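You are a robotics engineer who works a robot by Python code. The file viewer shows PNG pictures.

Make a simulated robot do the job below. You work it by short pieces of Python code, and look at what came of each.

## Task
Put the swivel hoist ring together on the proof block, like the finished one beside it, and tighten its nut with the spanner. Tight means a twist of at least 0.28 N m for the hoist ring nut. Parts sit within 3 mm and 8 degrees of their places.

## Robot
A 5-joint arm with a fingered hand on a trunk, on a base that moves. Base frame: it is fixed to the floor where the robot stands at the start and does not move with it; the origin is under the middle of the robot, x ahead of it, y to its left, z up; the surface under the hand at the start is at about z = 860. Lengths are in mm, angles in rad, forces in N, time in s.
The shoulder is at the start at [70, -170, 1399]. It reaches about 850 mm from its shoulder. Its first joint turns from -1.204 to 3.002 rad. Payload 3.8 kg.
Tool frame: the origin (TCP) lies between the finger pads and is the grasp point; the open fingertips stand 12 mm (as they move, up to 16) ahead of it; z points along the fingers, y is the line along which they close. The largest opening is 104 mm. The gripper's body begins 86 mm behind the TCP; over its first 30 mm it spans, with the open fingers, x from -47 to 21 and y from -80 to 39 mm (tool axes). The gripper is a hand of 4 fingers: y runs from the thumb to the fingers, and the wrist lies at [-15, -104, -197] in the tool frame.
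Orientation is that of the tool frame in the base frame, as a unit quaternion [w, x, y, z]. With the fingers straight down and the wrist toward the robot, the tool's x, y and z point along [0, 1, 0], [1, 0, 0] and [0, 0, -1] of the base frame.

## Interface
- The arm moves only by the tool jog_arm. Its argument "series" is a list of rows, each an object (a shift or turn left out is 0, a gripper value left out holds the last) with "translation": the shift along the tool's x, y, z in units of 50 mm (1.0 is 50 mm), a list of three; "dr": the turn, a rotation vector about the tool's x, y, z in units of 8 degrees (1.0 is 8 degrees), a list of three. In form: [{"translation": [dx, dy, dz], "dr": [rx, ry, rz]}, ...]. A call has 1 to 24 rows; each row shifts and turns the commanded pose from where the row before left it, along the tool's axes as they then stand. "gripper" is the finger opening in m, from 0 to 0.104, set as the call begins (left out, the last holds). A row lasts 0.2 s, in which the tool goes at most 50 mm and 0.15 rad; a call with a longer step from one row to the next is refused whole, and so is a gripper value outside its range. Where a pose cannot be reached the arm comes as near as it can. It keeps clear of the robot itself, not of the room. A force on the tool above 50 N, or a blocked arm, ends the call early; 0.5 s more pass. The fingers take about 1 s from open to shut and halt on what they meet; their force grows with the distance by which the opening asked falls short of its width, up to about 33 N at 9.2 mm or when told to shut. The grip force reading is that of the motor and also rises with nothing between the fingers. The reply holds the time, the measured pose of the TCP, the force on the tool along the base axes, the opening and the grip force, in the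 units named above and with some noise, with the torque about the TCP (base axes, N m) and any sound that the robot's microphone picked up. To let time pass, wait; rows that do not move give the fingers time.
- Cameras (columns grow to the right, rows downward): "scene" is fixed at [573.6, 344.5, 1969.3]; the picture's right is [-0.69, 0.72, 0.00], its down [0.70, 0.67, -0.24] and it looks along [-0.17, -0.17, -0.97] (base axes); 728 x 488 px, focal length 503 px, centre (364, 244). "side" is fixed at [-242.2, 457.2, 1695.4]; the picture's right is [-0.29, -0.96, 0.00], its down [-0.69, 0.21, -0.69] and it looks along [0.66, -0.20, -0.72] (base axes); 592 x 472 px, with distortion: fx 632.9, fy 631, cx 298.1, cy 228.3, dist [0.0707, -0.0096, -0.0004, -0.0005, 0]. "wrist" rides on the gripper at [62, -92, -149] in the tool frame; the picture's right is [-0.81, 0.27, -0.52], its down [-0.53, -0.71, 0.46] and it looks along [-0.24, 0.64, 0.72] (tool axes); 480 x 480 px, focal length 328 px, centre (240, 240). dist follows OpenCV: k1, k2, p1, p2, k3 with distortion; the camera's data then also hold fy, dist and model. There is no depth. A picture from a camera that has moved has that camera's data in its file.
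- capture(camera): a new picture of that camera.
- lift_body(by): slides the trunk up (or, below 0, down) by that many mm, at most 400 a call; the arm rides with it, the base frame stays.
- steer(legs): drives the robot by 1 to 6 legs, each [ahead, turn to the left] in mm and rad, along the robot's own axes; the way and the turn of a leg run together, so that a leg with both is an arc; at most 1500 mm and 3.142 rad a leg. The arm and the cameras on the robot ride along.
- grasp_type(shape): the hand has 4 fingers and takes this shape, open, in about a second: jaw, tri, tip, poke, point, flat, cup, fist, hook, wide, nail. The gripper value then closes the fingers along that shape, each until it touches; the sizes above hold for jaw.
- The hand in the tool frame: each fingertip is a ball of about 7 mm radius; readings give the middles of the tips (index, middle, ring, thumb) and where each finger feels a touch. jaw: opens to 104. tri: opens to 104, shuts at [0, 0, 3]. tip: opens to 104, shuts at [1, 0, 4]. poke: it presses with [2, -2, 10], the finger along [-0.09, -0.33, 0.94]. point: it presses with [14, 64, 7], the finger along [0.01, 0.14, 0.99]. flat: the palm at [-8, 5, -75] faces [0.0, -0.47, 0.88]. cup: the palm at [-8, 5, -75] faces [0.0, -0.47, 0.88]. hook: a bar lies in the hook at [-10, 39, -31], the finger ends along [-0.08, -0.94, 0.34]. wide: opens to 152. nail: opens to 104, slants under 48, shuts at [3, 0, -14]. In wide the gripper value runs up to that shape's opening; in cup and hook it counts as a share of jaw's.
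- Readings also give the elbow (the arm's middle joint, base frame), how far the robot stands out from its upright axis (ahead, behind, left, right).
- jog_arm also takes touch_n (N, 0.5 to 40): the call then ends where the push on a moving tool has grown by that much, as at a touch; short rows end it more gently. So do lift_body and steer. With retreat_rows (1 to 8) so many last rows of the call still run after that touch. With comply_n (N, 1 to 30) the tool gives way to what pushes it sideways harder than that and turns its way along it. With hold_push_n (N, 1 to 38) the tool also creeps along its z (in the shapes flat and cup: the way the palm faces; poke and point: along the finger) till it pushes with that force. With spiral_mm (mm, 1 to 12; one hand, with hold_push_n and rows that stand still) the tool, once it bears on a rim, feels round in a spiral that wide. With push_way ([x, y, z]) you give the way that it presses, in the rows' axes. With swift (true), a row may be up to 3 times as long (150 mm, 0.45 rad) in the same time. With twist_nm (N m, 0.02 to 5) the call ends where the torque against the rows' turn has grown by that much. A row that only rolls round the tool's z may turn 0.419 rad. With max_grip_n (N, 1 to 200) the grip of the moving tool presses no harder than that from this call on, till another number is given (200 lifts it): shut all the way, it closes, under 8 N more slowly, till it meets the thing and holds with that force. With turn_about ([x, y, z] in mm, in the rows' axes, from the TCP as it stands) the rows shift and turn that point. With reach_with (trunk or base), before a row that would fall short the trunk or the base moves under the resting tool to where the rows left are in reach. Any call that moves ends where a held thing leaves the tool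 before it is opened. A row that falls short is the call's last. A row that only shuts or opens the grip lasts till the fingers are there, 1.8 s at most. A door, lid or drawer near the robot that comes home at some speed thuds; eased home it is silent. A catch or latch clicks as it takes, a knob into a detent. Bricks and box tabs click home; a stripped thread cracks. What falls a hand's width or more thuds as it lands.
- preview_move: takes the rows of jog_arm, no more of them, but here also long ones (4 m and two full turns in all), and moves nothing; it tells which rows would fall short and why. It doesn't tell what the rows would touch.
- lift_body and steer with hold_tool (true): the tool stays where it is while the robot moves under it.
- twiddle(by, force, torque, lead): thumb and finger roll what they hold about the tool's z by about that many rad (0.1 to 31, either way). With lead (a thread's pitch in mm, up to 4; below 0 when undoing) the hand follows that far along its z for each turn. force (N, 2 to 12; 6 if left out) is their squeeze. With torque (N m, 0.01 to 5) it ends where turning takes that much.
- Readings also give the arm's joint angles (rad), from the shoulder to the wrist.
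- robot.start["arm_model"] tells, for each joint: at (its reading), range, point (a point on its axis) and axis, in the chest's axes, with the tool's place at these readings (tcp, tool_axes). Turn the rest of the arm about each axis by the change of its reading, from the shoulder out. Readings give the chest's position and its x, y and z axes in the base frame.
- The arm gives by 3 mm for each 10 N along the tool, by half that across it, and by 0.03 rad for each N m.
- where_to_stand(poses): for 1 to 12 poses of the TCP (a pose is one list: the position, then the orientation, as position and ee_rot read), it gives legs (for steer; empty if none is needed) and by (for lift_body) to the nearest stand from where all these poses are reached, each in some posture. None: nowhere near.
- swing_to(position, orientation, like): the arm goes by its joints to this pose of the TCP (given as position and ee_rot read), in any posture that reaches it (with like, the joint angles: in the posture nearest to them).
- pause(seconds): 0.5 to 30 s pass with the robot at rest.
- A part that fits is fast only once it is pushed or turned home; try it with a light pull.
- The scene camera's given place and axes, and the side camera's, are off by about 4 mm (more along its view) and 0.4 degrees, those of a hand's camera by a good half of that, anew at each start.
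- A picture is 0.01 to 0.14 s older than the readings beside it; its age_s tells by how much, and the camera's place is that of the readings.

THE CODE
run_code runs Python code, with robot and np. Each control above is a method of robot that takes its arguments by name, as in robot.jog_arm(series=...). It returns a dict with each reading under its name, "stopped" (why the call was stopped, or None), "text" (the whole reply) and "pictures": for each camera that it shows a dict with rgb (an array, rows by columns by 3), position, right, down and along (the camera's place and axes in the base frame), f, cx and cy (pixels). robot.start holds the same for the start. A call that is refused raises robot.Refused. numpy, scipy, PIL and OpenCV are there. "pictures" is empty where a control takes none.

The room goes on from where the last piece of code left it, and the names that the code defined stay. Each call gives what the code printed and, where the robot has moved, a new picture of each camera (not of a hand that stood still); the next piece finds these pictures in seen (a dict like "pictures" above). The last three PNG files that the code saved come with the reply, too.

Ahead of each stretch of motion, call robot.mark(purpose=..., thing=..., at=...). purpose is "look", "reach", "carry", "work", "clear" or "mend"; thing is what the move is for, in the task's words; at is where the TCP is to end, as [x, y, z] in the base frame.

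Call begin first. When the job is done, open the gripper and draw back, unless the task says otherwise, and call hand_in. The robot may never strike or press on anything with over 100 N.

Request:
begin()

```text
The code runs in /workdir/runs/start0.
clock: 0.0
position: [526.4, -154.8, 1151.5]
ee_rot: [0.0, 0.707, 0.707, -0.001]
force: [0.8, 0.8, -0.7]
ft_torque: [-0.01, 0.04, 0.0]
grip_width: 103.6
gripper_force: 0.1
shape: jaw
fingertips: [[6.6, 58.1, 3.0], [-10.8, 58.6, 4.0], [-27.8, 59.2, 0.2], [0.1, -58.1, 2.3]]
joint angles: [0.506, 0.0, 0.0, 2.136, 0.0, -1.997, 0.0]
elbow: [261.8, -171.0, 1117.5]
trunk travel left (down, up): [-851.0, 89.0]
robot x, y, heading: [3.6, 1.8, -0.003]
stands out: [603.0, 272.0, 309.0, 309.0]
chest position: [0.3, -1.0, 1398.1]
chest axes: [[1.0, 0.0, -0.0001], [0.0, 1.0, 0.0001], [0.0001, -0.0001, 1.0]]
at 0 s; pictures: scene, wrist, side
```

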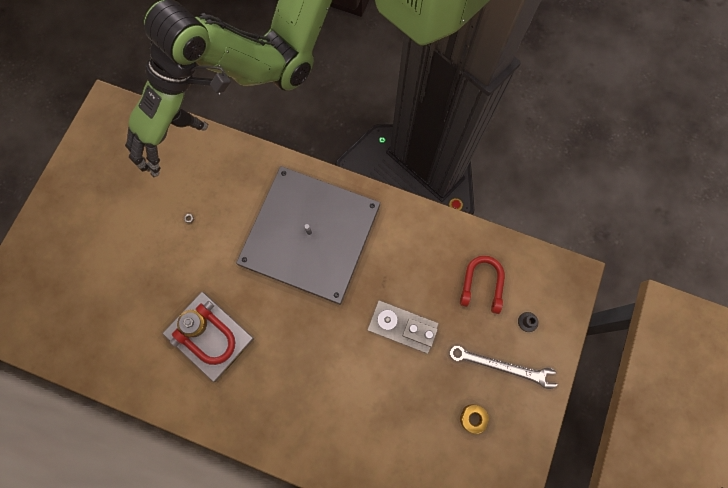

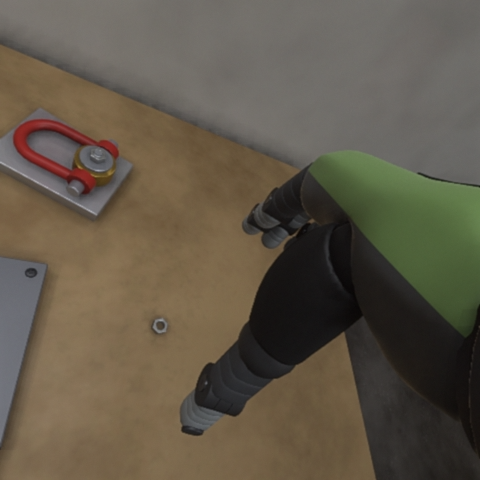

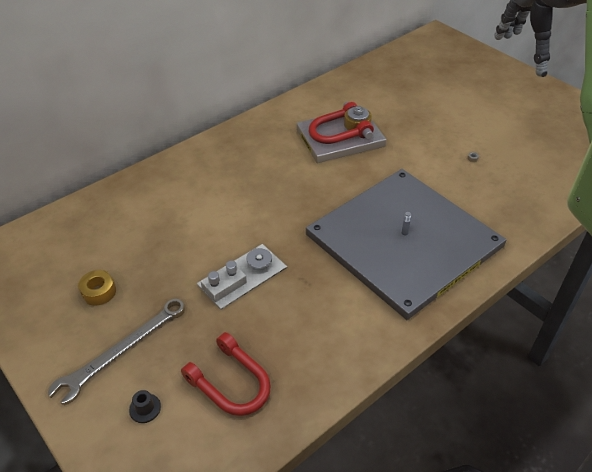

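```python
import numpy as np, cv2, json
from PIL import Image
print(robot.start.keys())
for k,v in robot.start.items():
    if k not in('pictures',): print(k, v)
P=robot.start['pictures']
for c in P:
    print(c,{k:(v if k!='rgb' else v.shape) for k,v in P[c].items()})
def crop(img,x0,y0,x1,y1,s,name):
    a=np.array(img)[y0:y1,x0:x1]
    b=cv2.resize(a,None,fx=s,fy=s,interpolation=cv2.INTER_CUBIC)
    Image.fromarray(b).save(name)
crop(P['scene']['rgb'],150,270,270,390,8,'a.png')
crop(P['side']['rgb'],285,85,405,175,8,'b.png')
crop(P['wrist']['rgb'],0,95,150,225,7,'c.png')
```

```text
dict_keys(['stopped', 'text', 'clock', 'position', 'ee_rot', 'force', 'ft_torque', 'grip_width', 'gripper_force', 'shape', 'fingertips', 'joint angles', 'elbow', 'trunk travel left (down, up)', 'robot x, y, heading', 'stands out', 'chest position', 'chest axes', 'pictures', 'arm_model'])
stopped None
text clock: 0.0
position: [526.4, -154.8, 1151.5]
ee_rot: [0.0, 0.707, 0.707, -0.001]
force: [0.8, 0.8, -0.7]
ft_torque: [-0.01, 0.04, 0.0]
grip_width: 103.6
gripper_force: 0.1
shape: jaw
fingertips: [[6.6, 58.1, 3.0], [-10.8, 58.6, 4.0], [-27.8, 59.2, 0.2], [0.1, -58.1, 2.3]]
joint angles: [0.506, 0.0, 0.0, 2.136, 0.0, -1.997, 0.0]
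elbow: [261.8, -171.0, 1117.5]
trunk travel left (down, up): [-851.0, 89.0]
robot x, y, heading: [3.6, 1.8, -0.003]
stands out: [603.0, 272.0, 309.0, 309.0]
chest position: [0.3, -1.0, 1398.1]
chest axes: [[1.0, 0.0, -0.0001], [0.0, 1.0, 0.0001], [0.0001, -0.0001, 1.0]]
clock 0.0
position [526.4, -154.8, 1151.5]
ee_rot [0.0, 0.707, 0.707, -0.001]
force [0.8, 0.8, -0.7]
ft_torque [-0.01, 0.04, 0.0]
grip_width 103.6
gripper_force 0.1
shape jaw
fingertips [[6.6, 58.1, 3.0], [-10.8, 58.6, 4.0], [-27.8, 59.2, 0.2], [0.1, -58.1, 2.3]]
joint angles [0.506, 0.0, 0.0, 2.136, 0.0, -1.997, 0.0]
elbow [261.8, -171.0, 1117.5]
trunk travel left (down, up) [-851.0, 89.0]
robot x, y, heading [3.6, 1.8, -0.003]
stands out [603.0, 272.0, 309.0, 309.0]
chest position [0.3, -1.0, 1398.1]
chest axes [[1.0, 0.0, -0.0001], [0.0, 1.0, 0.0001], [0.0001, -0.0001, 1.0]]
arm_model {'at': [0.50545, 0.00017, 0.0, 2.13628, 0.0, -1.99596, 0.00017], 'range': [[-1.15192, 2.96706], [-0.40143, 2.56563], [0.0, 0.0], [0.03491, 2.51327], [0.0, 0.0], [-2.00713, 2.00713], [-3.00197, 3.00197]], 'point': [[69.9, -100.2, 0.1], [69.9, -169.4, 0.1], [119.2, -169.4, -89.0], [260.3, -169.5, -282.6], [329.8, -169.5, -217.2], [422.1, -169.5, -48.0], [455.2, -169.5, -92.0]], 'axis': [[0.0, -1.0, 0.0001], [-0.8749, -0.0001, -0.4843], [0.0, 0.0, 0.0], [-0.0001, -1.0, 0.0003], [0.0, 0.0, 0.0], [-0.0001, -1.0, 0.0003], [0.6019, -0.0003, -0.7985]], 'slides': [False, False, False, False, False, False, False], 'tcp': [526.6, -154.5, -245.3], 'tool_axes': [[0.0003, 1.0, -0.0001], [1.0, -0.0003, 0.0001], [0.0001, -0.0001, -1.0]]}
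scene {'position': array([ 573.6,  344.5, 1969.3]), 'right': array([-0.694,  0.72 ,  0.   ]), 'down': array([ 0.6986,  0.6733, -0.2421]), 'along': array([-0.1743, -0.168 , -0.9703]), 'f': 503.0, 'cx': 364.0, 'cy': 244.0, 'age_s': 0.086, 'rgb': (488, 728, 3)}
wrist {'position': array([ 435.8,  -92.8, 1303.2]), 'right': array([ 0.2734, -0.8114,  0.5165]), 'down': array([-0.7144, -0.5309, -0.4558]), 'along': array([ 0.6441, -0.2444, -0.7249]), 'f': 327.6, 'cx': 240.0, 'cy': 240.0, 'age_s': 0.035, 'rgb': (480, 480, 3)}
side {'position': array([-242.2,  457.2, 1695.4]), 'right': array([-0.2937, -0.9559,  0.    ]), 'down': array([-0.6907,  0.2122, -0.6913]), 'along': array([ 0.6608, -0.203 , -0.7226]), 'f': 632.9, 'cx': 298.1, 'cy': 228.3, 'fy': 631.0, 'dist': array([ 0.0707, -0.0096, -0.0004, -0.0005,  0.    ]), 'model': 'radial', 'age_s': 0.081, 'rgb': (472, 592, 3)}
at 0 s; pictures: a.png, b.png, c.png
```

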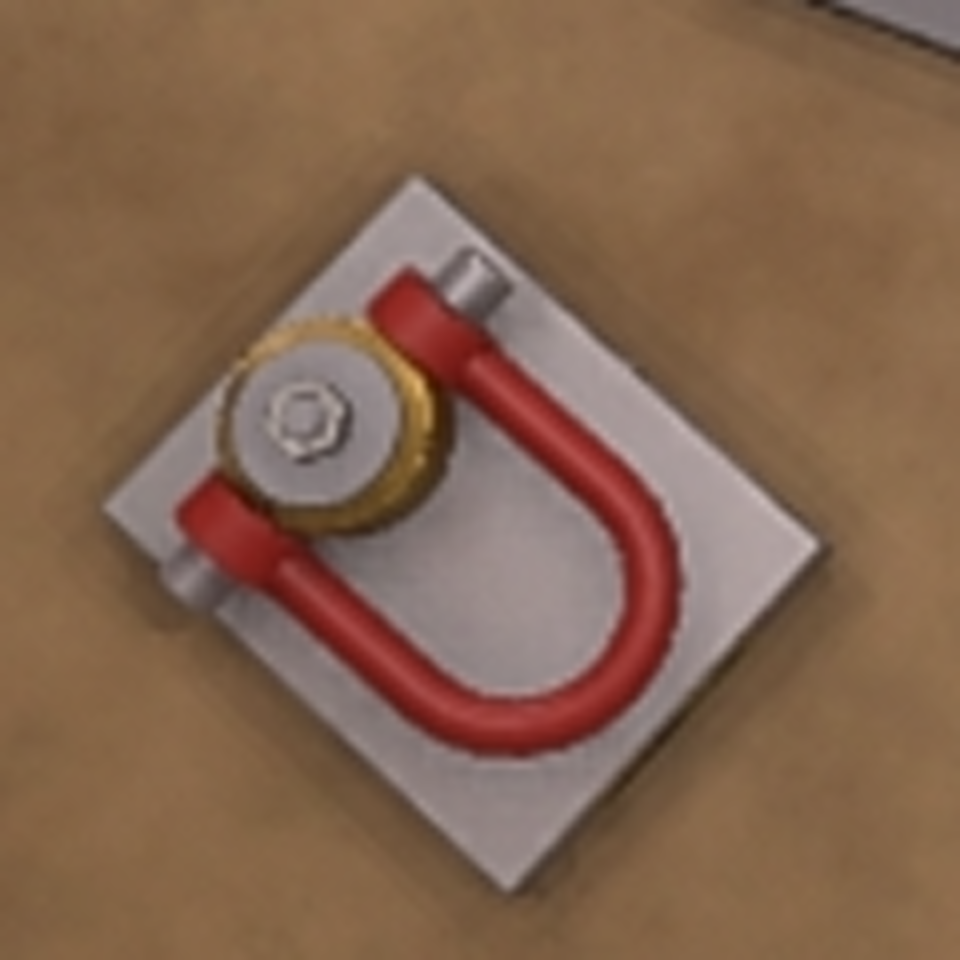

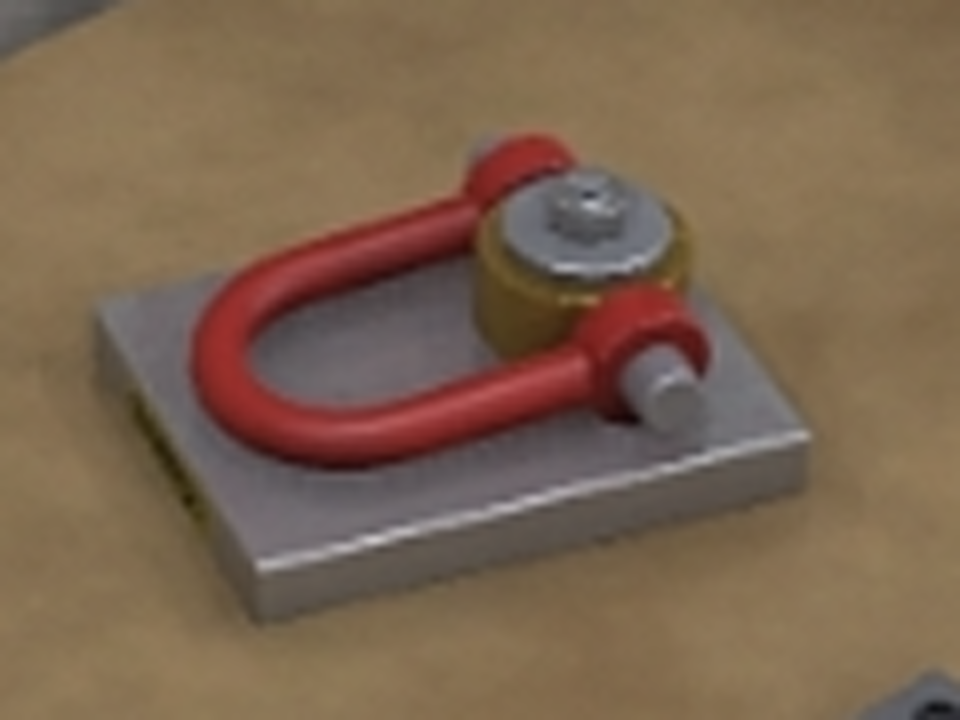

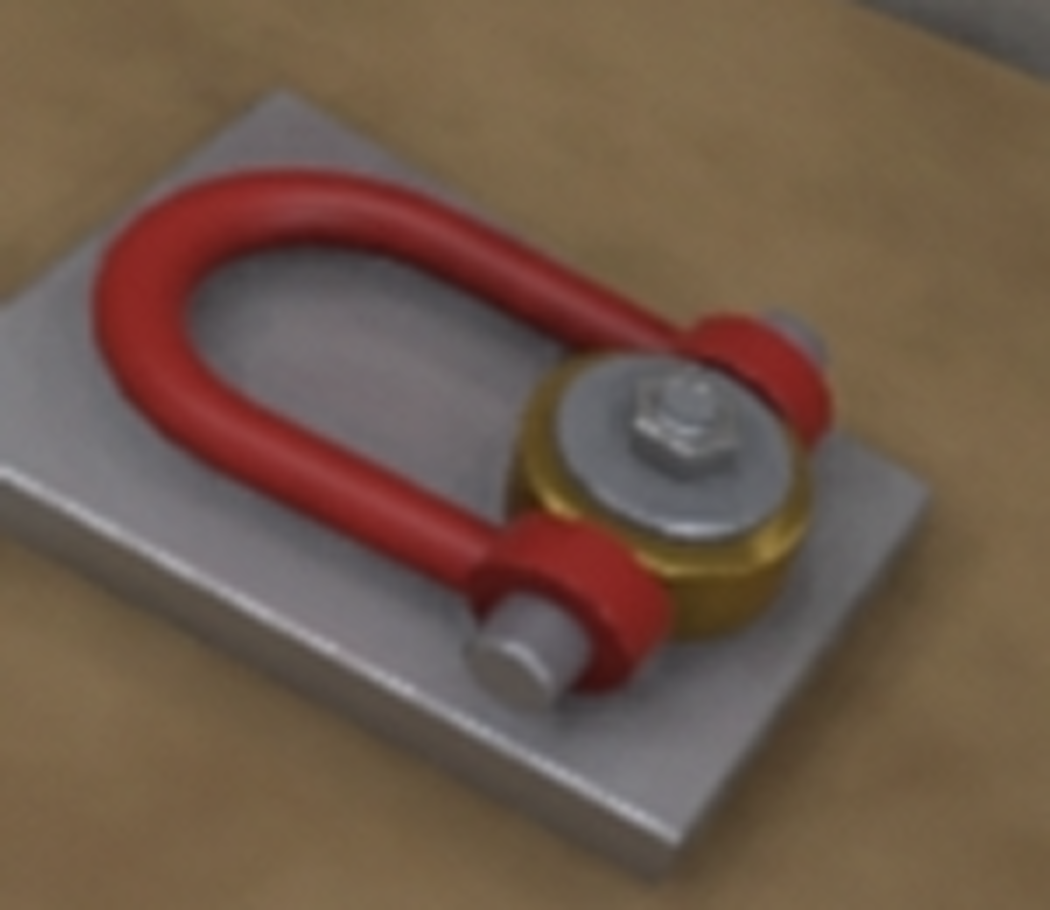

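```python
def avg(cam,n=8):
    ims=[]
    for i in range(n):
        r=robot.capture(camera=cam)
        p=r['pictures'][cam]
        ims.append(p['rgb'].astype(np.float32))
    p=dict(p); p['rgb']=np.clip(np.mean(ims,0)+0.5,0,255).astype(np.uint8); p['fl']=np.mean(ims,0)
    return p
S0=avg('scene',12); D0=avg('side',12); W0=avg('wrist',12)
print(robot.capture(camera='scene')['text'])
crop(S0['rgb'],355,240,575,450,5,'a.png')
crop(D0['rgb'],40,235,300,430,5,'b.png')
crop(D0['rgb'],295,140,515,330,5,'c.png')
```

```text
taken
at 0 s; pictures: a.png, b.png, c.png
```

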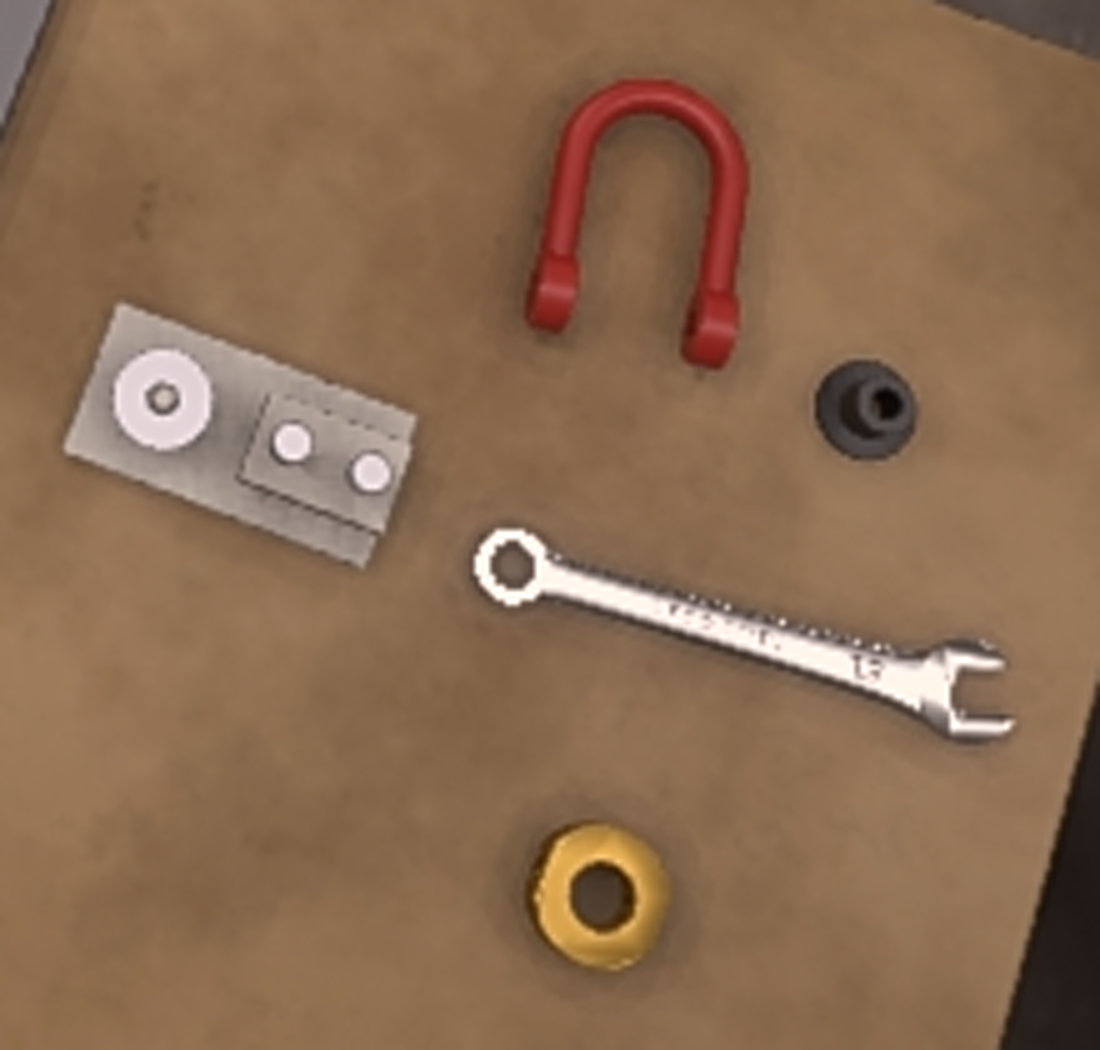

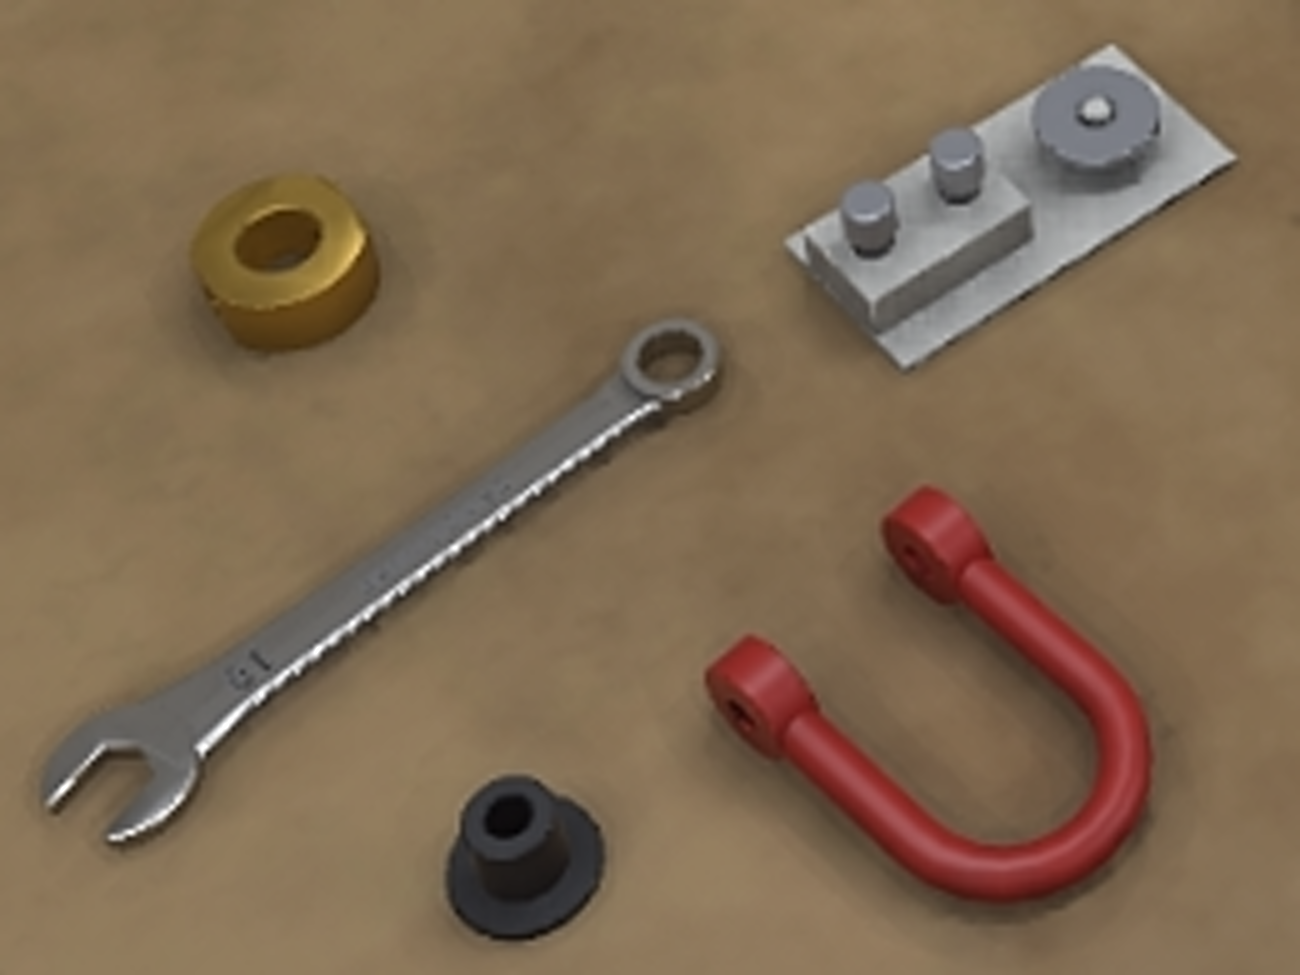

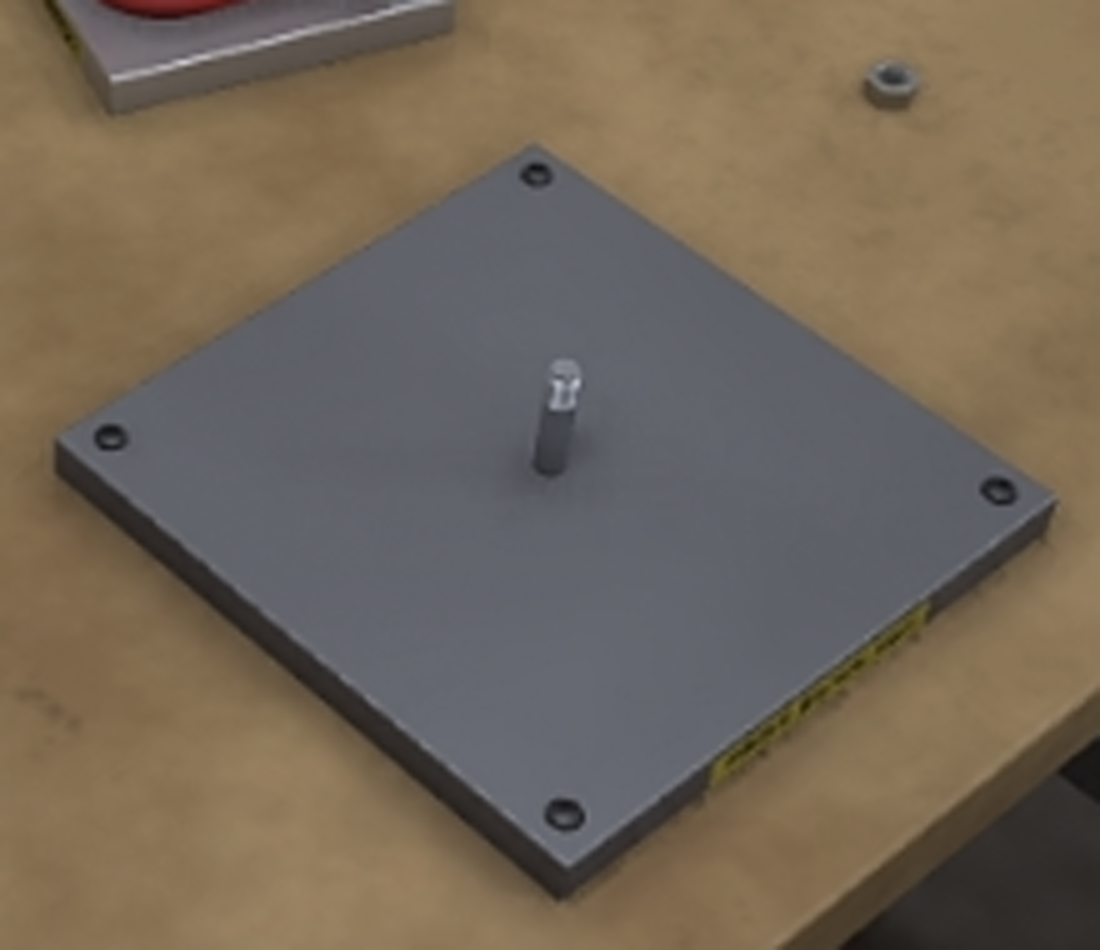

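```python
from scipy.spatial.transform import Rotation as Rot
from scipy.optimize import least_squares
def Rcam(p):
    R=np.array([p['right'],p['down'],p['along']],float)
    U,_,Vt=np.linalg.svd(R); return U@Vt
def proj(p,X):
    X=np.atleast_2d(np.array(X,float)); c=(X-p['position'])@Rcam(p).T
    x=c[:,0]/c[:,2]; y=c[:,1]/c[:,2]
    if 'dist' in p:
        k1,k2,p1,p2,k3=p['dist']; r2=x*x+y*y; d=1+k1*r2+k2*r2**2+k3*r2**3
        x,y=x*d+2*p1*x*y+p2*(r2+2*x*x), y*d+p1*(r2+2*y*y)+2*p2*x*y
    return np.stack([p['f']*x+p['cx'],p.get('fy',p['f'])*y+p['cy']],1)
def ray(p,uv):
    x=(uv[0]-p['cx'])/p['f']; y=(uv[1]-p['cy'])/p.get('fy',p['f'])
    if 'dist' in p:
        q=cv2.undistortPoints(np.array([[[x,y]]],float),np.eye(3),np.array(p['dist'],float))[0,0]; x,y=q
    d=Rcam(p).T@np.array([x,y,1.]); return np.array(p['position'],float),d/np.linalg.norm(d)
def onz(p,uv,z):
    o,d=ray(p,uv); return o+d*(z-o[2])/d[2]
def tri(*obs):
    A=np.zeros((3,3));b=np.zeros(3);L=[]
    for p,uv in obs:
        o,d=ray(p,uv); M=np.eye(3)-np.outer(d,d); A+=M;b+=M@o;L.append((o,M))
    X=np.linalg.solve(A,b); return X,[round(float(np.linalg.norm(M@(X-o))),1) for o,M in L]
def cp(x0,y0,s,u,v): return (x0+(u+0.5)/s-0.5, y0+(v+0.5)/s-0.5)
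np.set_printoptions(precision=2,suppress=True,linewidth=160)
def multi(lst,name,size=500,cols=3):
    tiles=[]
    for p,(u,v),h in lst:
        s=size/(2*h)
        M=np.array([[s,0,-(u-h)*s+0.5*s-0.5],[0,s,-(v-h)*s+0.5*s-0.5]])
        t=cv2.warpAffine(p['rgb'],M,(size,size),flags=cv2.INTER_CUBIC)
        tiles.append(t)
    while len(tiles)%cols: tiles.append(np.zeros_like(tiles[0]))
    im=np.vstack([np.hstack(tiles[i:i+cols]) for i in range(0,len(tiles),cols)])
    Image.fromarray(im).save(name)
multi([(S0,(475,419),25),(S0,(528,321),20),(S0,(420,331),25),(D0,(97,287),25),(D0,(145,405),20),(D0,(223,277),25)],'a.png')
multi([(S0,(388,320),20),(S0,(188,218),12),(S0,(308,230),15),(D0,(259,259),20),(D0,(473,156),12),(D0,(406,223),15)],'b.png')
crop(S0['rgb'],225,155,395,315,6,'c.png')
```

```text
at 0 s; pictures: a.png, b.png, c.png
```

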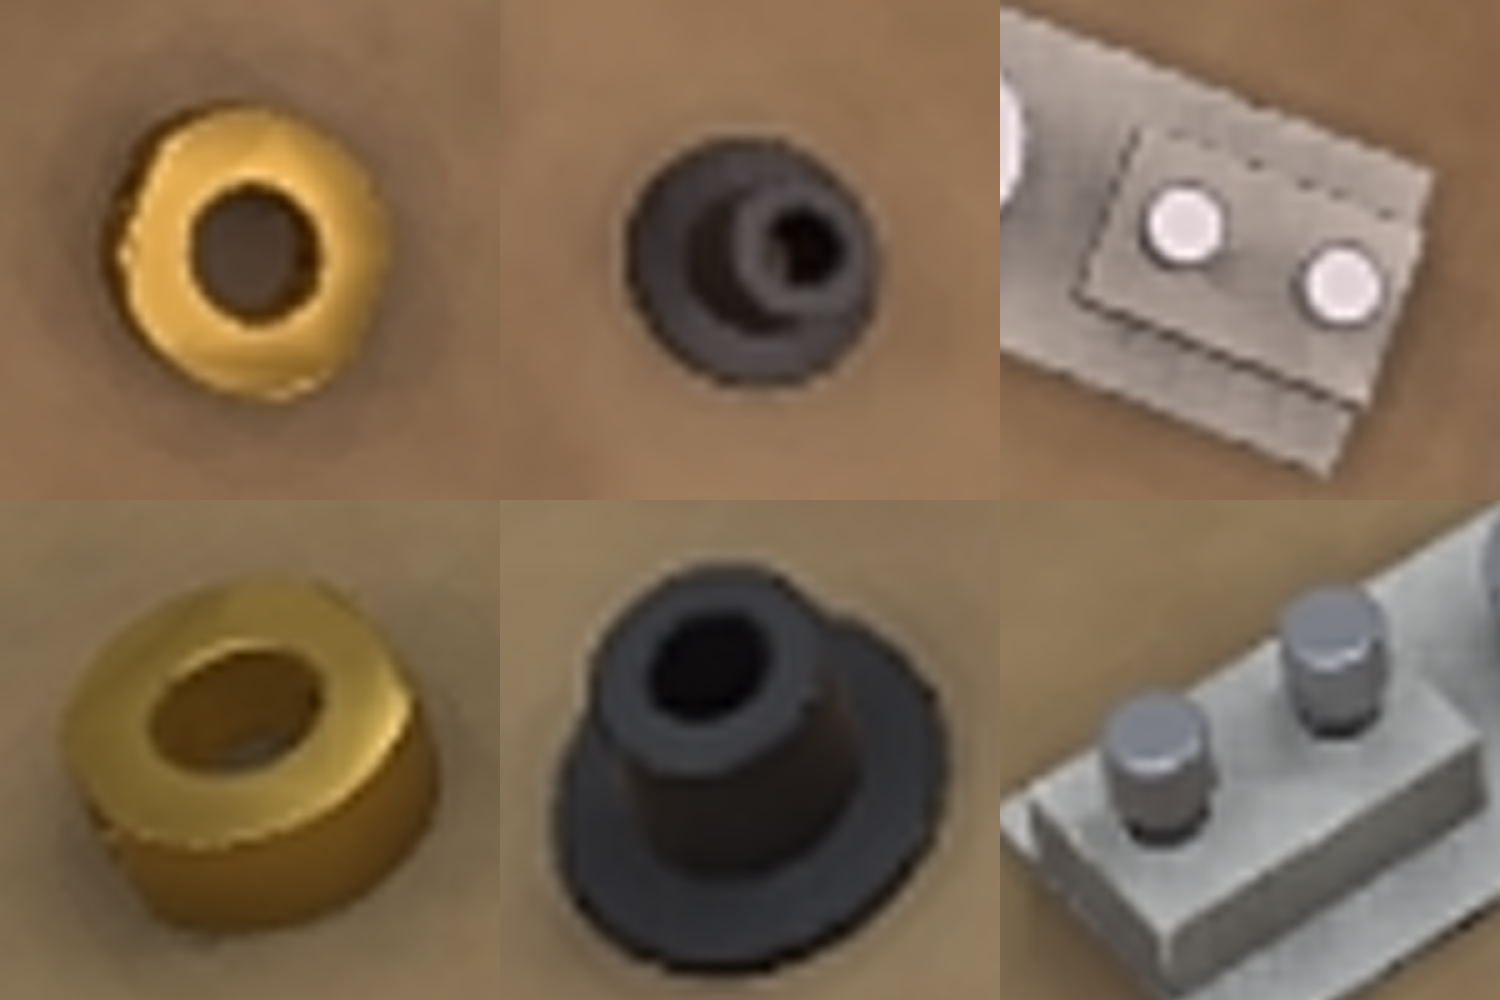

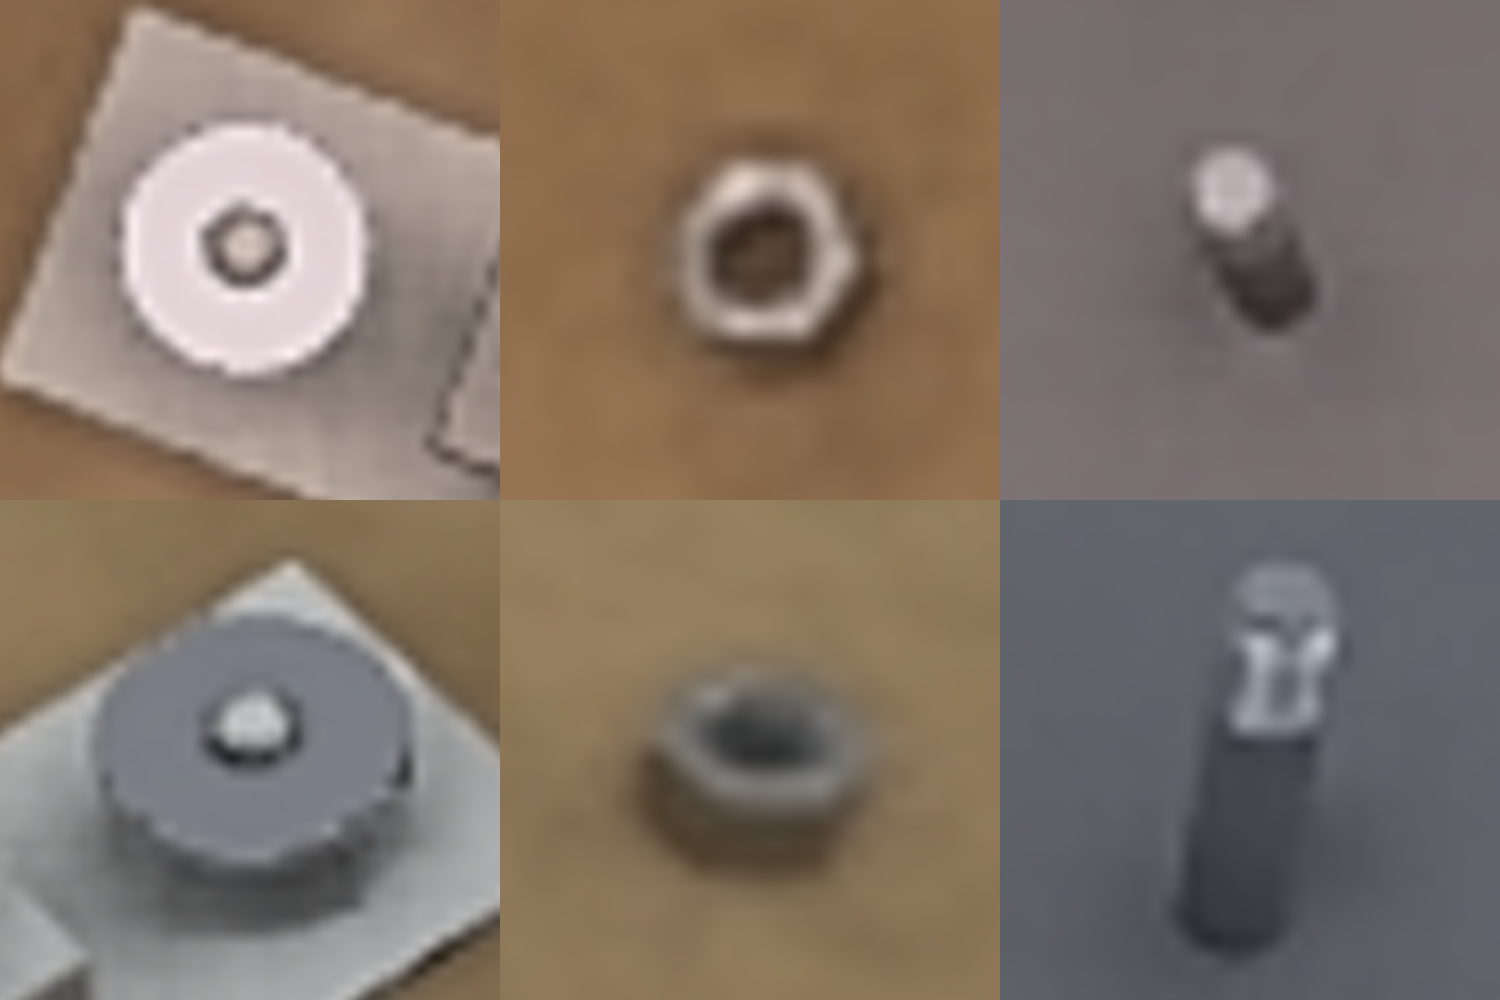

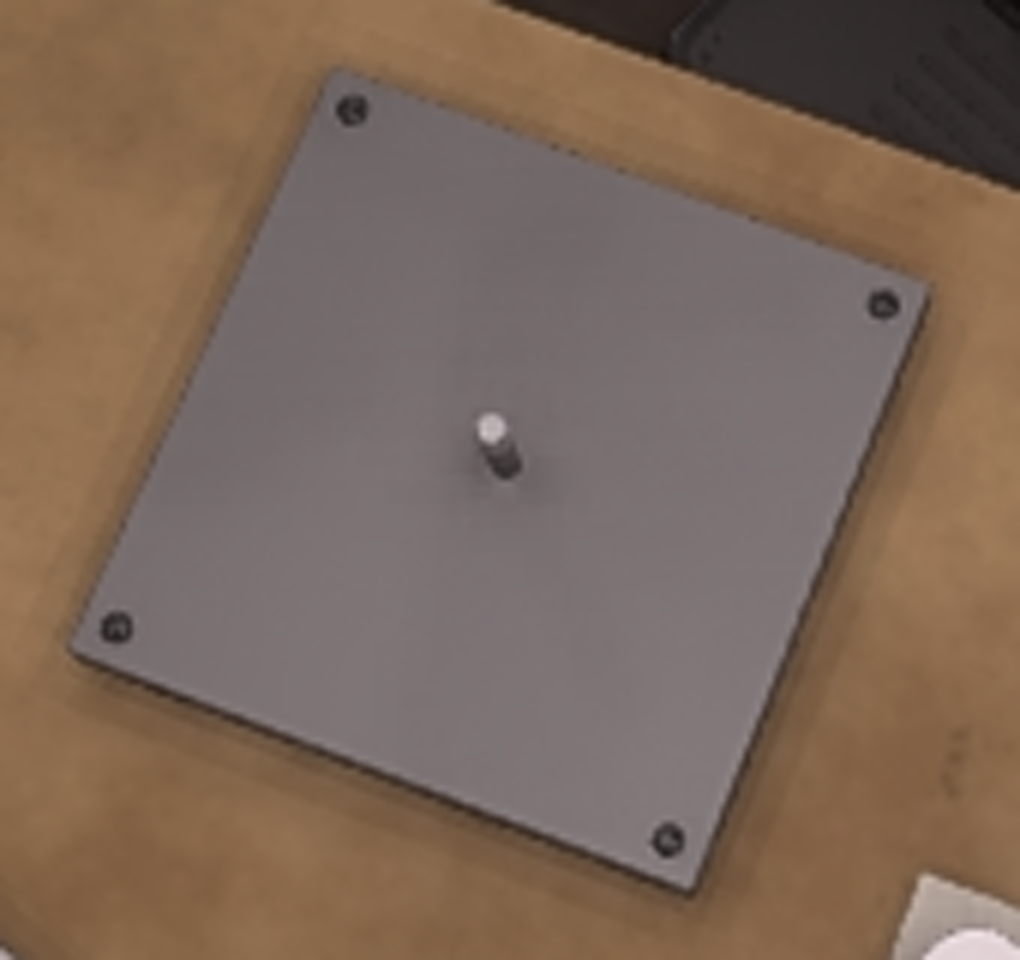

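```python
def cc(x0,y0,s,u,v): return (x0+u/s, y0+v/s)   # continuous px coords
def mt(c,h,u,v,size=500): # multi tile
    s=size/(2*h); return (c[0]-h+(u%size)/s, c[1]-h+(v%size)/s)
pts={}
pts['b1']=(cc(225,155,6,352,110),cc(295,140,5,999,491))
pts['b2']=(cc(225,155,6,883,304),cc(295,140,5,565,814))
pts['b3']=(cc(225,155,6,668,839),cc(295,140,5,111,437))
pts['b4']=(cc(225,155,6,117,628),cc(295,140,5,537,175))
pts['c1']=(cc(225,155,6,336,65),cc(295,140,5,1057,497))
pts['c2']=(cc(225,155,6,930,286),cc(295,140,5,567,866))
pts['c3']=(cc(225,155,6,692,886),cc(295,140,5,55,440))
pts['c4']=(cc(225,155,6,68,648),cc(295,140,5,535,143))
pts['studtop']=(mt((308,230),15,1233,188),mt((406,223),15,1284,597))
pts['studbase']=(mt((308,230),15,1270,290),mt((406,223),15,1230,915))
pts['nut']=(mt((188,218),12,765,250),mt((473,156),12,762,735))
pts['washer']=(mt((388,320),20,245,247),mt((259,259),20,252,733))
pts['ring']=(mt((475,419),25,256,254),mt((97,287),25,237,710))
pts['bushtop']=(mt((528,321),20,803,248),mt((145,405),20,710,667))
pts['bushfl']=(mt((528,321),20,753,262),mt((145,405),20,750,785))
pts['pinA']=(mt((420,331),25,1184,226),mt((223,277),25,1333,622))
pts['pinB']=(mt((420,331),25,1342,285),mt((223,277),25,1156,728))
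pts['spring']=(cc(355,240,5,512,566),cc(40,235,5,670,355))
pts['tray1']=(cc(355,240,5,120,303),cc(40,235,5,1237,157))
pts['tray2']=(cc(355,240,5,64,449),cc(40,235,5,1113,43))
pts['tray3']=(cc(355,240,5,364,569),cc(40,235,5,784,243))
pts['tray4']=(cc(355,240,5,417,416),cc(40,235,5,906,371))
pts['eye1']=(cc(355,240,5,553,296),cc(40,235,5,932,543))
pts['eye2']=(cc(355,240,5,711,331),cc(40,235,5,757,694))
pts['jaw1']=(cc(355,240,5,1005,663),cc(40,235,5,110,838))
pts['jaw2']=(cc(355,240,5,1013,722),cc(40,235,5,48,803))
pts['m_top']=(cc(150,270,8,303,418),cc(285,85,8,592,190))
pts['m_c1']=(cc(150,270,8,415,175),cc(285,85,8,810,433))
pts['m_c2']=(cc(150,270,8,820,545),cc(285,85,8,258,567))
pts['m_c3']=(cc(150,270,8,508,893),cc(285,85,8,97,305))
pts['m_pin1']=(cc(150,270,8,492,268),cc(285,85,8,675,407))
X0={}
for k,(a,b) in pts.items():
    X,e=tri((S0,a),(D0,b)); X0[k]=X; print(k,X,e)
print('wrist nut',onz(W0,(160.5,326),866), 'b4',onz(W0,(31.5,273),X0['b4'][2]))
print(tri((W0,(160.5,326)),(S0,pts['nut'][0]),(D0,pts['nut'][1])))
print(tri((W0,(31.5,273)),(S0,pts['b4'][0]),(D0,pts['b4'][1])))
```

```text
b1 [384.47 -97.38 873.67] [0.0, 0.0]
b2 [298.57 105.52 872.91] [0.2, 0.2]
b3 [501.59 191.71 873.34] [1.0, 1.0]
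b4 [587.56 -11.25 873.58] [0.7, 0.7]
c1 [ 375.89 -115.18  873.83] [0.1, 0.1]
c2 [280.42 112.94 871.41] [0.0, 0.0]
c3 [507.72 210.37 871.5 ] [1.5, 1.5]
c4 [605.39 -18.46 873.57] [1.0, 1.0]
studtop [442.8   47.45 921.68] [0.7, 0.7]
studbase [443.22  47.16 872.9 ] [0.4, 0.4]
nut [ 610.03 -178.19  864.22] [0.8, 0.8]
washer [463.   309.71 872.38] [1.0, 1.0]
ring [485.83 580.49 875.35] [1.0, 1.0]
bushtop [249.79 535.06 880.91] [0.7, 0.7]
bushfl [249.76 535.08 853.89] [0.8, 0.8]
pinA [441.19 362.08 897.36] [0.7, 0.7]
pinB [427.23 394.46 897.62] [0.8, 0.8]
spring [409.95 466.3  863.93] [0.9, 0.9]
tray1 [443.67 265.69 855.38] [0.2, 0.2]
tray2 [507.29 292.74 856.41] [0.7, 0.7]
tray3 [453.88 422.07 853.18] [0.9, 0.9]
tray4 [388.93 394.34 853.46] [0.6, 0.6]
eye1 [311.14 401.69 868.88] [0.5, 0.5]
eye2 [274.87 461.85 869.27] [0.9, 0.9]
jaw1 [292.57 646.25 856.23] [0.9, 0.9]
jaw2 [309.39 663.24 856.5 ] [0.2, 0.2]
m_top [758.61  16.97 919.  ] [1.1, 1.1]
m_c1 [701.71 -25.2  872.9 ] [1.1, 1.1]
m_c2 [692.89 128.1  872.61] [1.3, 1.3]
m_c3 [811.79 134.4  870.28] [1.1, 1.1]
m_pin1 [702.03  13.99 890.07] [0.8, 0.8]
wrist nut [ 611.69 -177.02  866.  ] b4 [591.35  -7.4  873.58]
(array([ 610.6 , -177.68,  864.9 ]), [1.5, 1.2, 1.0])
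(array([587.9 ,  -9.64, 876.24]), [2.8, 1.5, 2.2])
at 0 s; pictures: none, as the robot has not moved
```

```python
AM=robot.start['arm_model']
JI=[0,1,3,5,6]
JAT=np.array(AM['at'])[JI]; JR=np.array(AM['range'])[JI]; JP=np.array(AM['point'])[JI]; JA=np.array(AM['axis'])[JI]; JA/=np.linalg.norm(JA,axis=1)[:,None]
T0p=np.array(AM['tcp']); T0R=Rot.from_matrix(np.array(AM['tool_axes']).T).as_matrix()
def rotm(a,t):
    K=np.array([[0,-a[2],a[1]],[a[2],0,-a[0]],[-a[1],a[0],0]]); return np.eye(3)+np.sin(t)*K+(1-np.cos(t))*K@K
def Rz(t): return rotm([0,0,1],t)
def Ry(t): return rotm([0,1,0],t)
def Rx(t): return rotm([1,0,0],t)
def fk(q,full=False):
    R=np.eye(3);t=np.zeros(3);pts=[]
    for i in range(5):
        pts.append(R@JP[i]+t)
        Ri=rotm(JA[i],q[i]-JAT[i]); ti=JP[i]-Ri@JP[i]
        t=R@ti+t; R=R@Ri
    if full: return R@T0p+t,R@T0R,pts
    return R@T0p+t,R@T0R
def q2R(q): return Rot.from_quat([q[1],q[2],q[3],q[0]]).as_matrix()
def R2q(R):
    x=Rot.from_matrix(R).as_quat(); return [float(x[3]),float(x[0]),float(x[1]),float(x[2])]
RD=np.array([[0,1,0],[1,0,0],[0,0,-1.]]).T
def down(yaw): return Rz(yaw)@RD
# table corners
for n,uv in dict(a=(97,80),b=(604.5,263.5),c=(547,487),d=(0,246),e=(0,361),f=(305,487),n1=(650,281),n2=(727,308),n3=(603,487)).items(): print(n,onz(S0,uv,857))
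print(onz(D0,(436,21),857),onz(D0,(262,471),857),onz(D0,(585,230),857),onz(D0,(0,345),857),onz(D0,(62,471),857))
print('leg',onz(D0,(538,362),0),onz(D0,(553,345),0))
print('base',onz(S0,(382,125),200),onz(S0,(338,163),200),onz(S0,(473,210),200),onz(S0,(470,165),200))
print(robot.where_to_stand(poses=[[250,535,875]+R2q(down(np.radians(80)))]))
print(robot.where_to_stand(poses=[[443,47,900]+R2q(down(np.radians(26)))]))
print(robot.where_to_stand(poses=[[443,47,900]+R2q(down(np.radians(0)))]))
crop(S0['rgb'],300,0,728,260,3,'a.png')
```

```text
a [ 531.54 -616.06  857.  ]
b [ 29.71 574.26 857.  ]
c [482.25 773.41 857.  ]
d [ 952.31 -441.57  857.  ]
e [1104.95 -232.39  857.  ]
f [823.83 419.01 857.  ]
n1 [ -8.96 671.99 857.  ]
n2 [-77.78 830.36 857.  ]
n3 [403.21 855.42 857.  ]
[1141.9  -347.97  857.  ] [110.12 399.13 857.  ] [ 368.26 -272.05  857.  ] [421.05 732.03 857.  ] [190.35 650.66 857.  ]
leg [ 551.7  -552.69    0.  ] [ 592.18 -630.3     0.  ]
base [-132.6  -239.85  200.  ] [  96.87 -251.4   200.  ] [-116.22  237.86  200.  ] [-243.    112.91  200.  ]
{'stopped': None, 'text': 'legs: None\nby: None', 'legs': None, 'by': None, 'pictures': {}}
{'stopped': None, 'text': 'legs: [[-75.0, 0.0], [0.0, 0.262]]\nby: 0.0', 'legs': [[-75.0, 0.0], [0.0, 0.262]], 'by': 0.0, 'pictures': {}}
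{'stopped': None, 'text': 'legs: [[0.0, -1.107], [-167.7, 0.0], [0.0, 1.368]]\nby: 0.0', 'legs': [[0.0, -1.107], [-167.7, 0.0], [0.0, 1.368]], 'by': 0.0, 'pictures': {}}
at 0 s; pictures: scene, wrist, side, a.png
```

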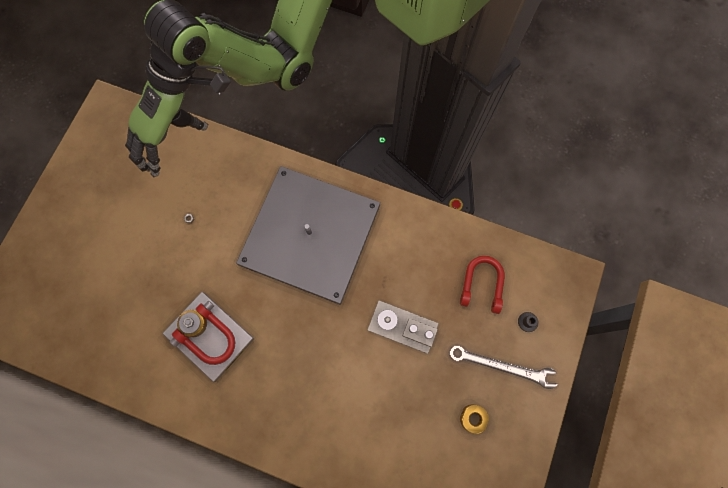

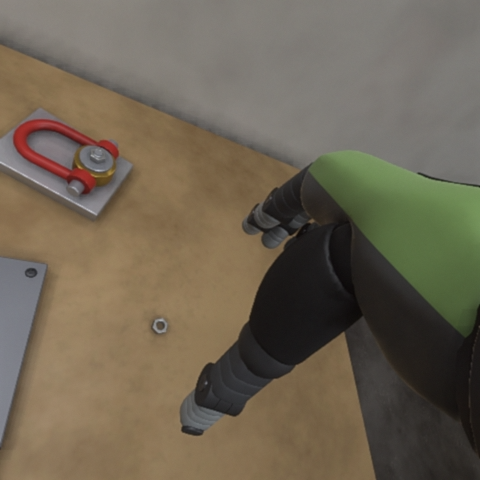

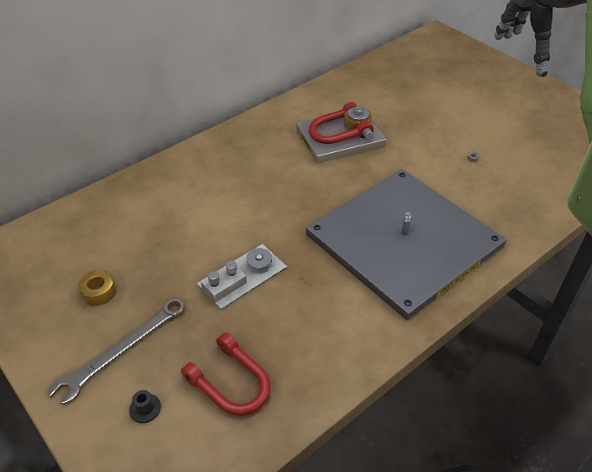

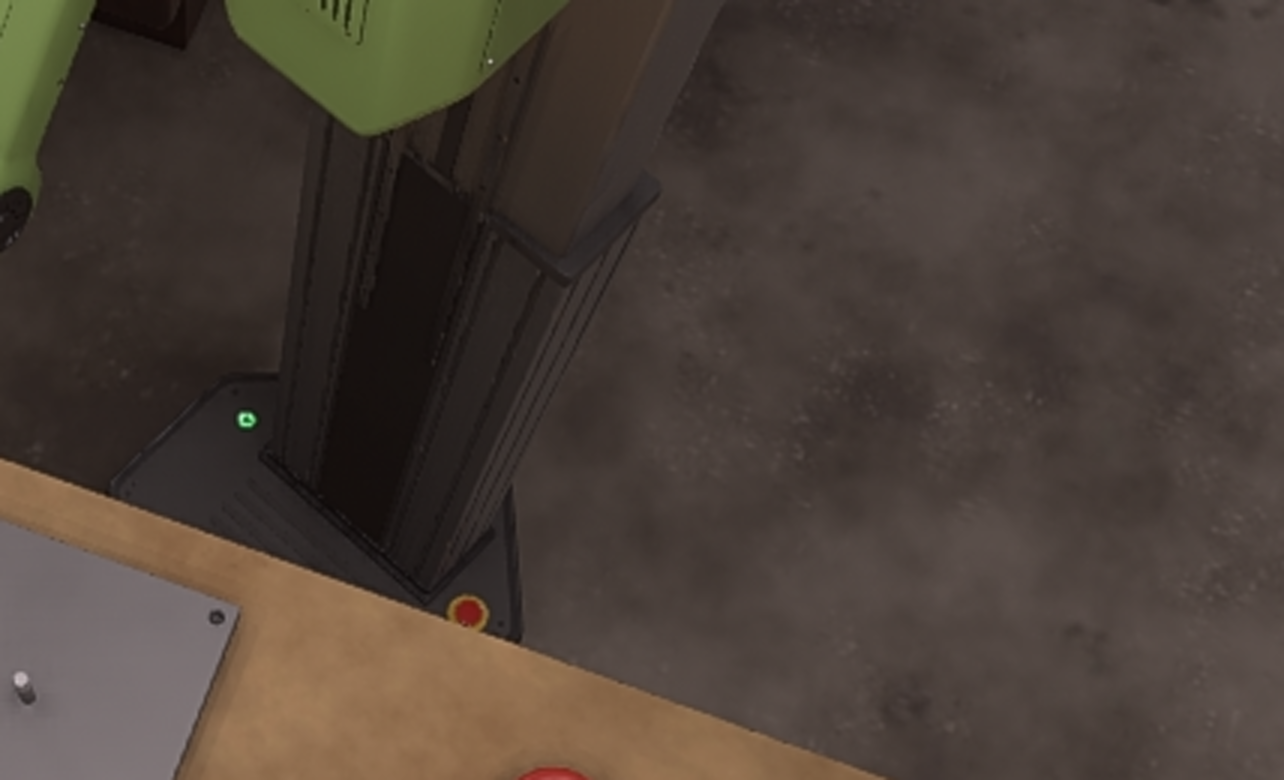

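```python
def pv(rows,**k):
    try:
        r=robot.preview_move(series=rows,**k); print(r['text']); return r
    except Exception as e: print('refused',e)
r=pv([{'translation':[0,0,4.5]}]); print(r.keys())
pv([{'translation':[0,-2,4.5]}])
pv([{'translation':[0,0,4]},{'translation':[1,0,0]}])
pv([{'translation':[0,0,4]},{'translation':[-1,0,0]}])
pv([{'translation':[0,0,4]},{'dr':[0,0,1]}])
pv([{'translation':[0,0,4]},{'dr':[0,0,-3]}])
pv([{'translation':[0,0,4]},{'dr':[0,4,0]}])
pv([{'translation':[0,0,4]},{'dr':[0,-4,0]}])
```

```text
every row is in reach
fingertips at the last pose, as now bent (base frame): [[585.0, -149.0, 925.0], [586.0, -166.0, 924.0], [586.0, -183.0, 928.0], [468.0, -155.0, 926.0]]
dict_keys(['stopped', 'text', 'every row is in reach', 'fingertips at the last pose, as now bent (base frame)', 'pictures'])
every row is in reach
fingertips at the last pose, as now bent (base frame): [[485.0, -149.0, 925.0], [486.0, -166.0, 924.0], [486.0, -183.0, 928.0], [368.0, -155.0, 926.0]]
would fall short: row 2 (row 2: the arm can't take that pose from this posture; short by 47.0 mm and 0.0 rad; no clear posture reaches the last pose from here; with reach_with the robot looks for a place from which the rows are in reach)
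fingertips at the last pose, as now bent (base frame): [[585.0, -99.0, 950.0], [586.0, -116.0, 949.0], [586.0, -133.0, 953.0], [468.0, -105.0, 951.0]]
would fall short: row 2 (row 2: the arm can't take that pose from this posture; short by 44.0 mm and 0.0 rad; no clear posture reaches the last pose from here; with reach_with the robot looks for a place from which the rows are in reach)
fingertips at the last pose, as now bent (base frame): [[585.0, -199.0, 950.0], [586.0, -216.0, 949.0], [586.0, -233.0, 953.0], [468.0, -205.0, 951.0]]
would fall short: row 2 (row 2: the arm can't take that pose from this posture; short by 1.0 mm and 0.122 rad; no clear posture reaches the last pose from here; it does with the tool turned by [0.07, 0.524, 0.0] rad about the base axes; with reach_with the robot looks for a place from which the rows are in reach)
fingertips at the last pose, as now bent (base frame): [[585.0, -157.0, 950.0], [584.0, -174.0, 949.0], [581.0, -191.0, 953.0], [468.0, -146.0, 951.0]]
would fall short: row 2 (row 2: the arm can't take that pose from this posture; short by 1.0 mm and 0.401 rad; no clear posture reaches the last pose from here; it does with the tool turned by [-0.244, 0.087, 0.0] rad about the base axes; with reach_with the robot looks for a place from which the rows are in reach)
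fingertips at the last pose, as now bent (base frame): [[577.0, -126.0, 950.0], [585.0, -141.0, 949.0], [592.0, -156.0, 953.0], [473.0, -179.0, 951.0]]
would fall short: row 2 (row 2: the arm can't take that pose from this posture; short by 1.0 mm and 0.559 rad; no clear posture reaches the last pose from here; with reach_with the robot looks for a place from which the rows are in reach)
fingertips at the last pose, as now bent (base frame): [[585.0, -148.0, 954.0], [586.0, -162.0, 944.0], [586.0, -178.0, 938.0], [468.0, -154.0, 951.0]]
would fall short: row 2 (row 2: the arm can't take that pose from this posture; short by 1.0 mm and 0.559 rad; no clear posture reaches the last pose from here; with reach_with the robot looks for a place from which the rows are in reach)
fingertips at the last pose, as now bent (base frame): [[585.0, -151.0, 947.0], [586.0, -166.0, 956.0], [586.0, -178.0, 968.0], [468.0, -156.0, 951.0]]
at 0 s; pictures: scene, wrist, side
```

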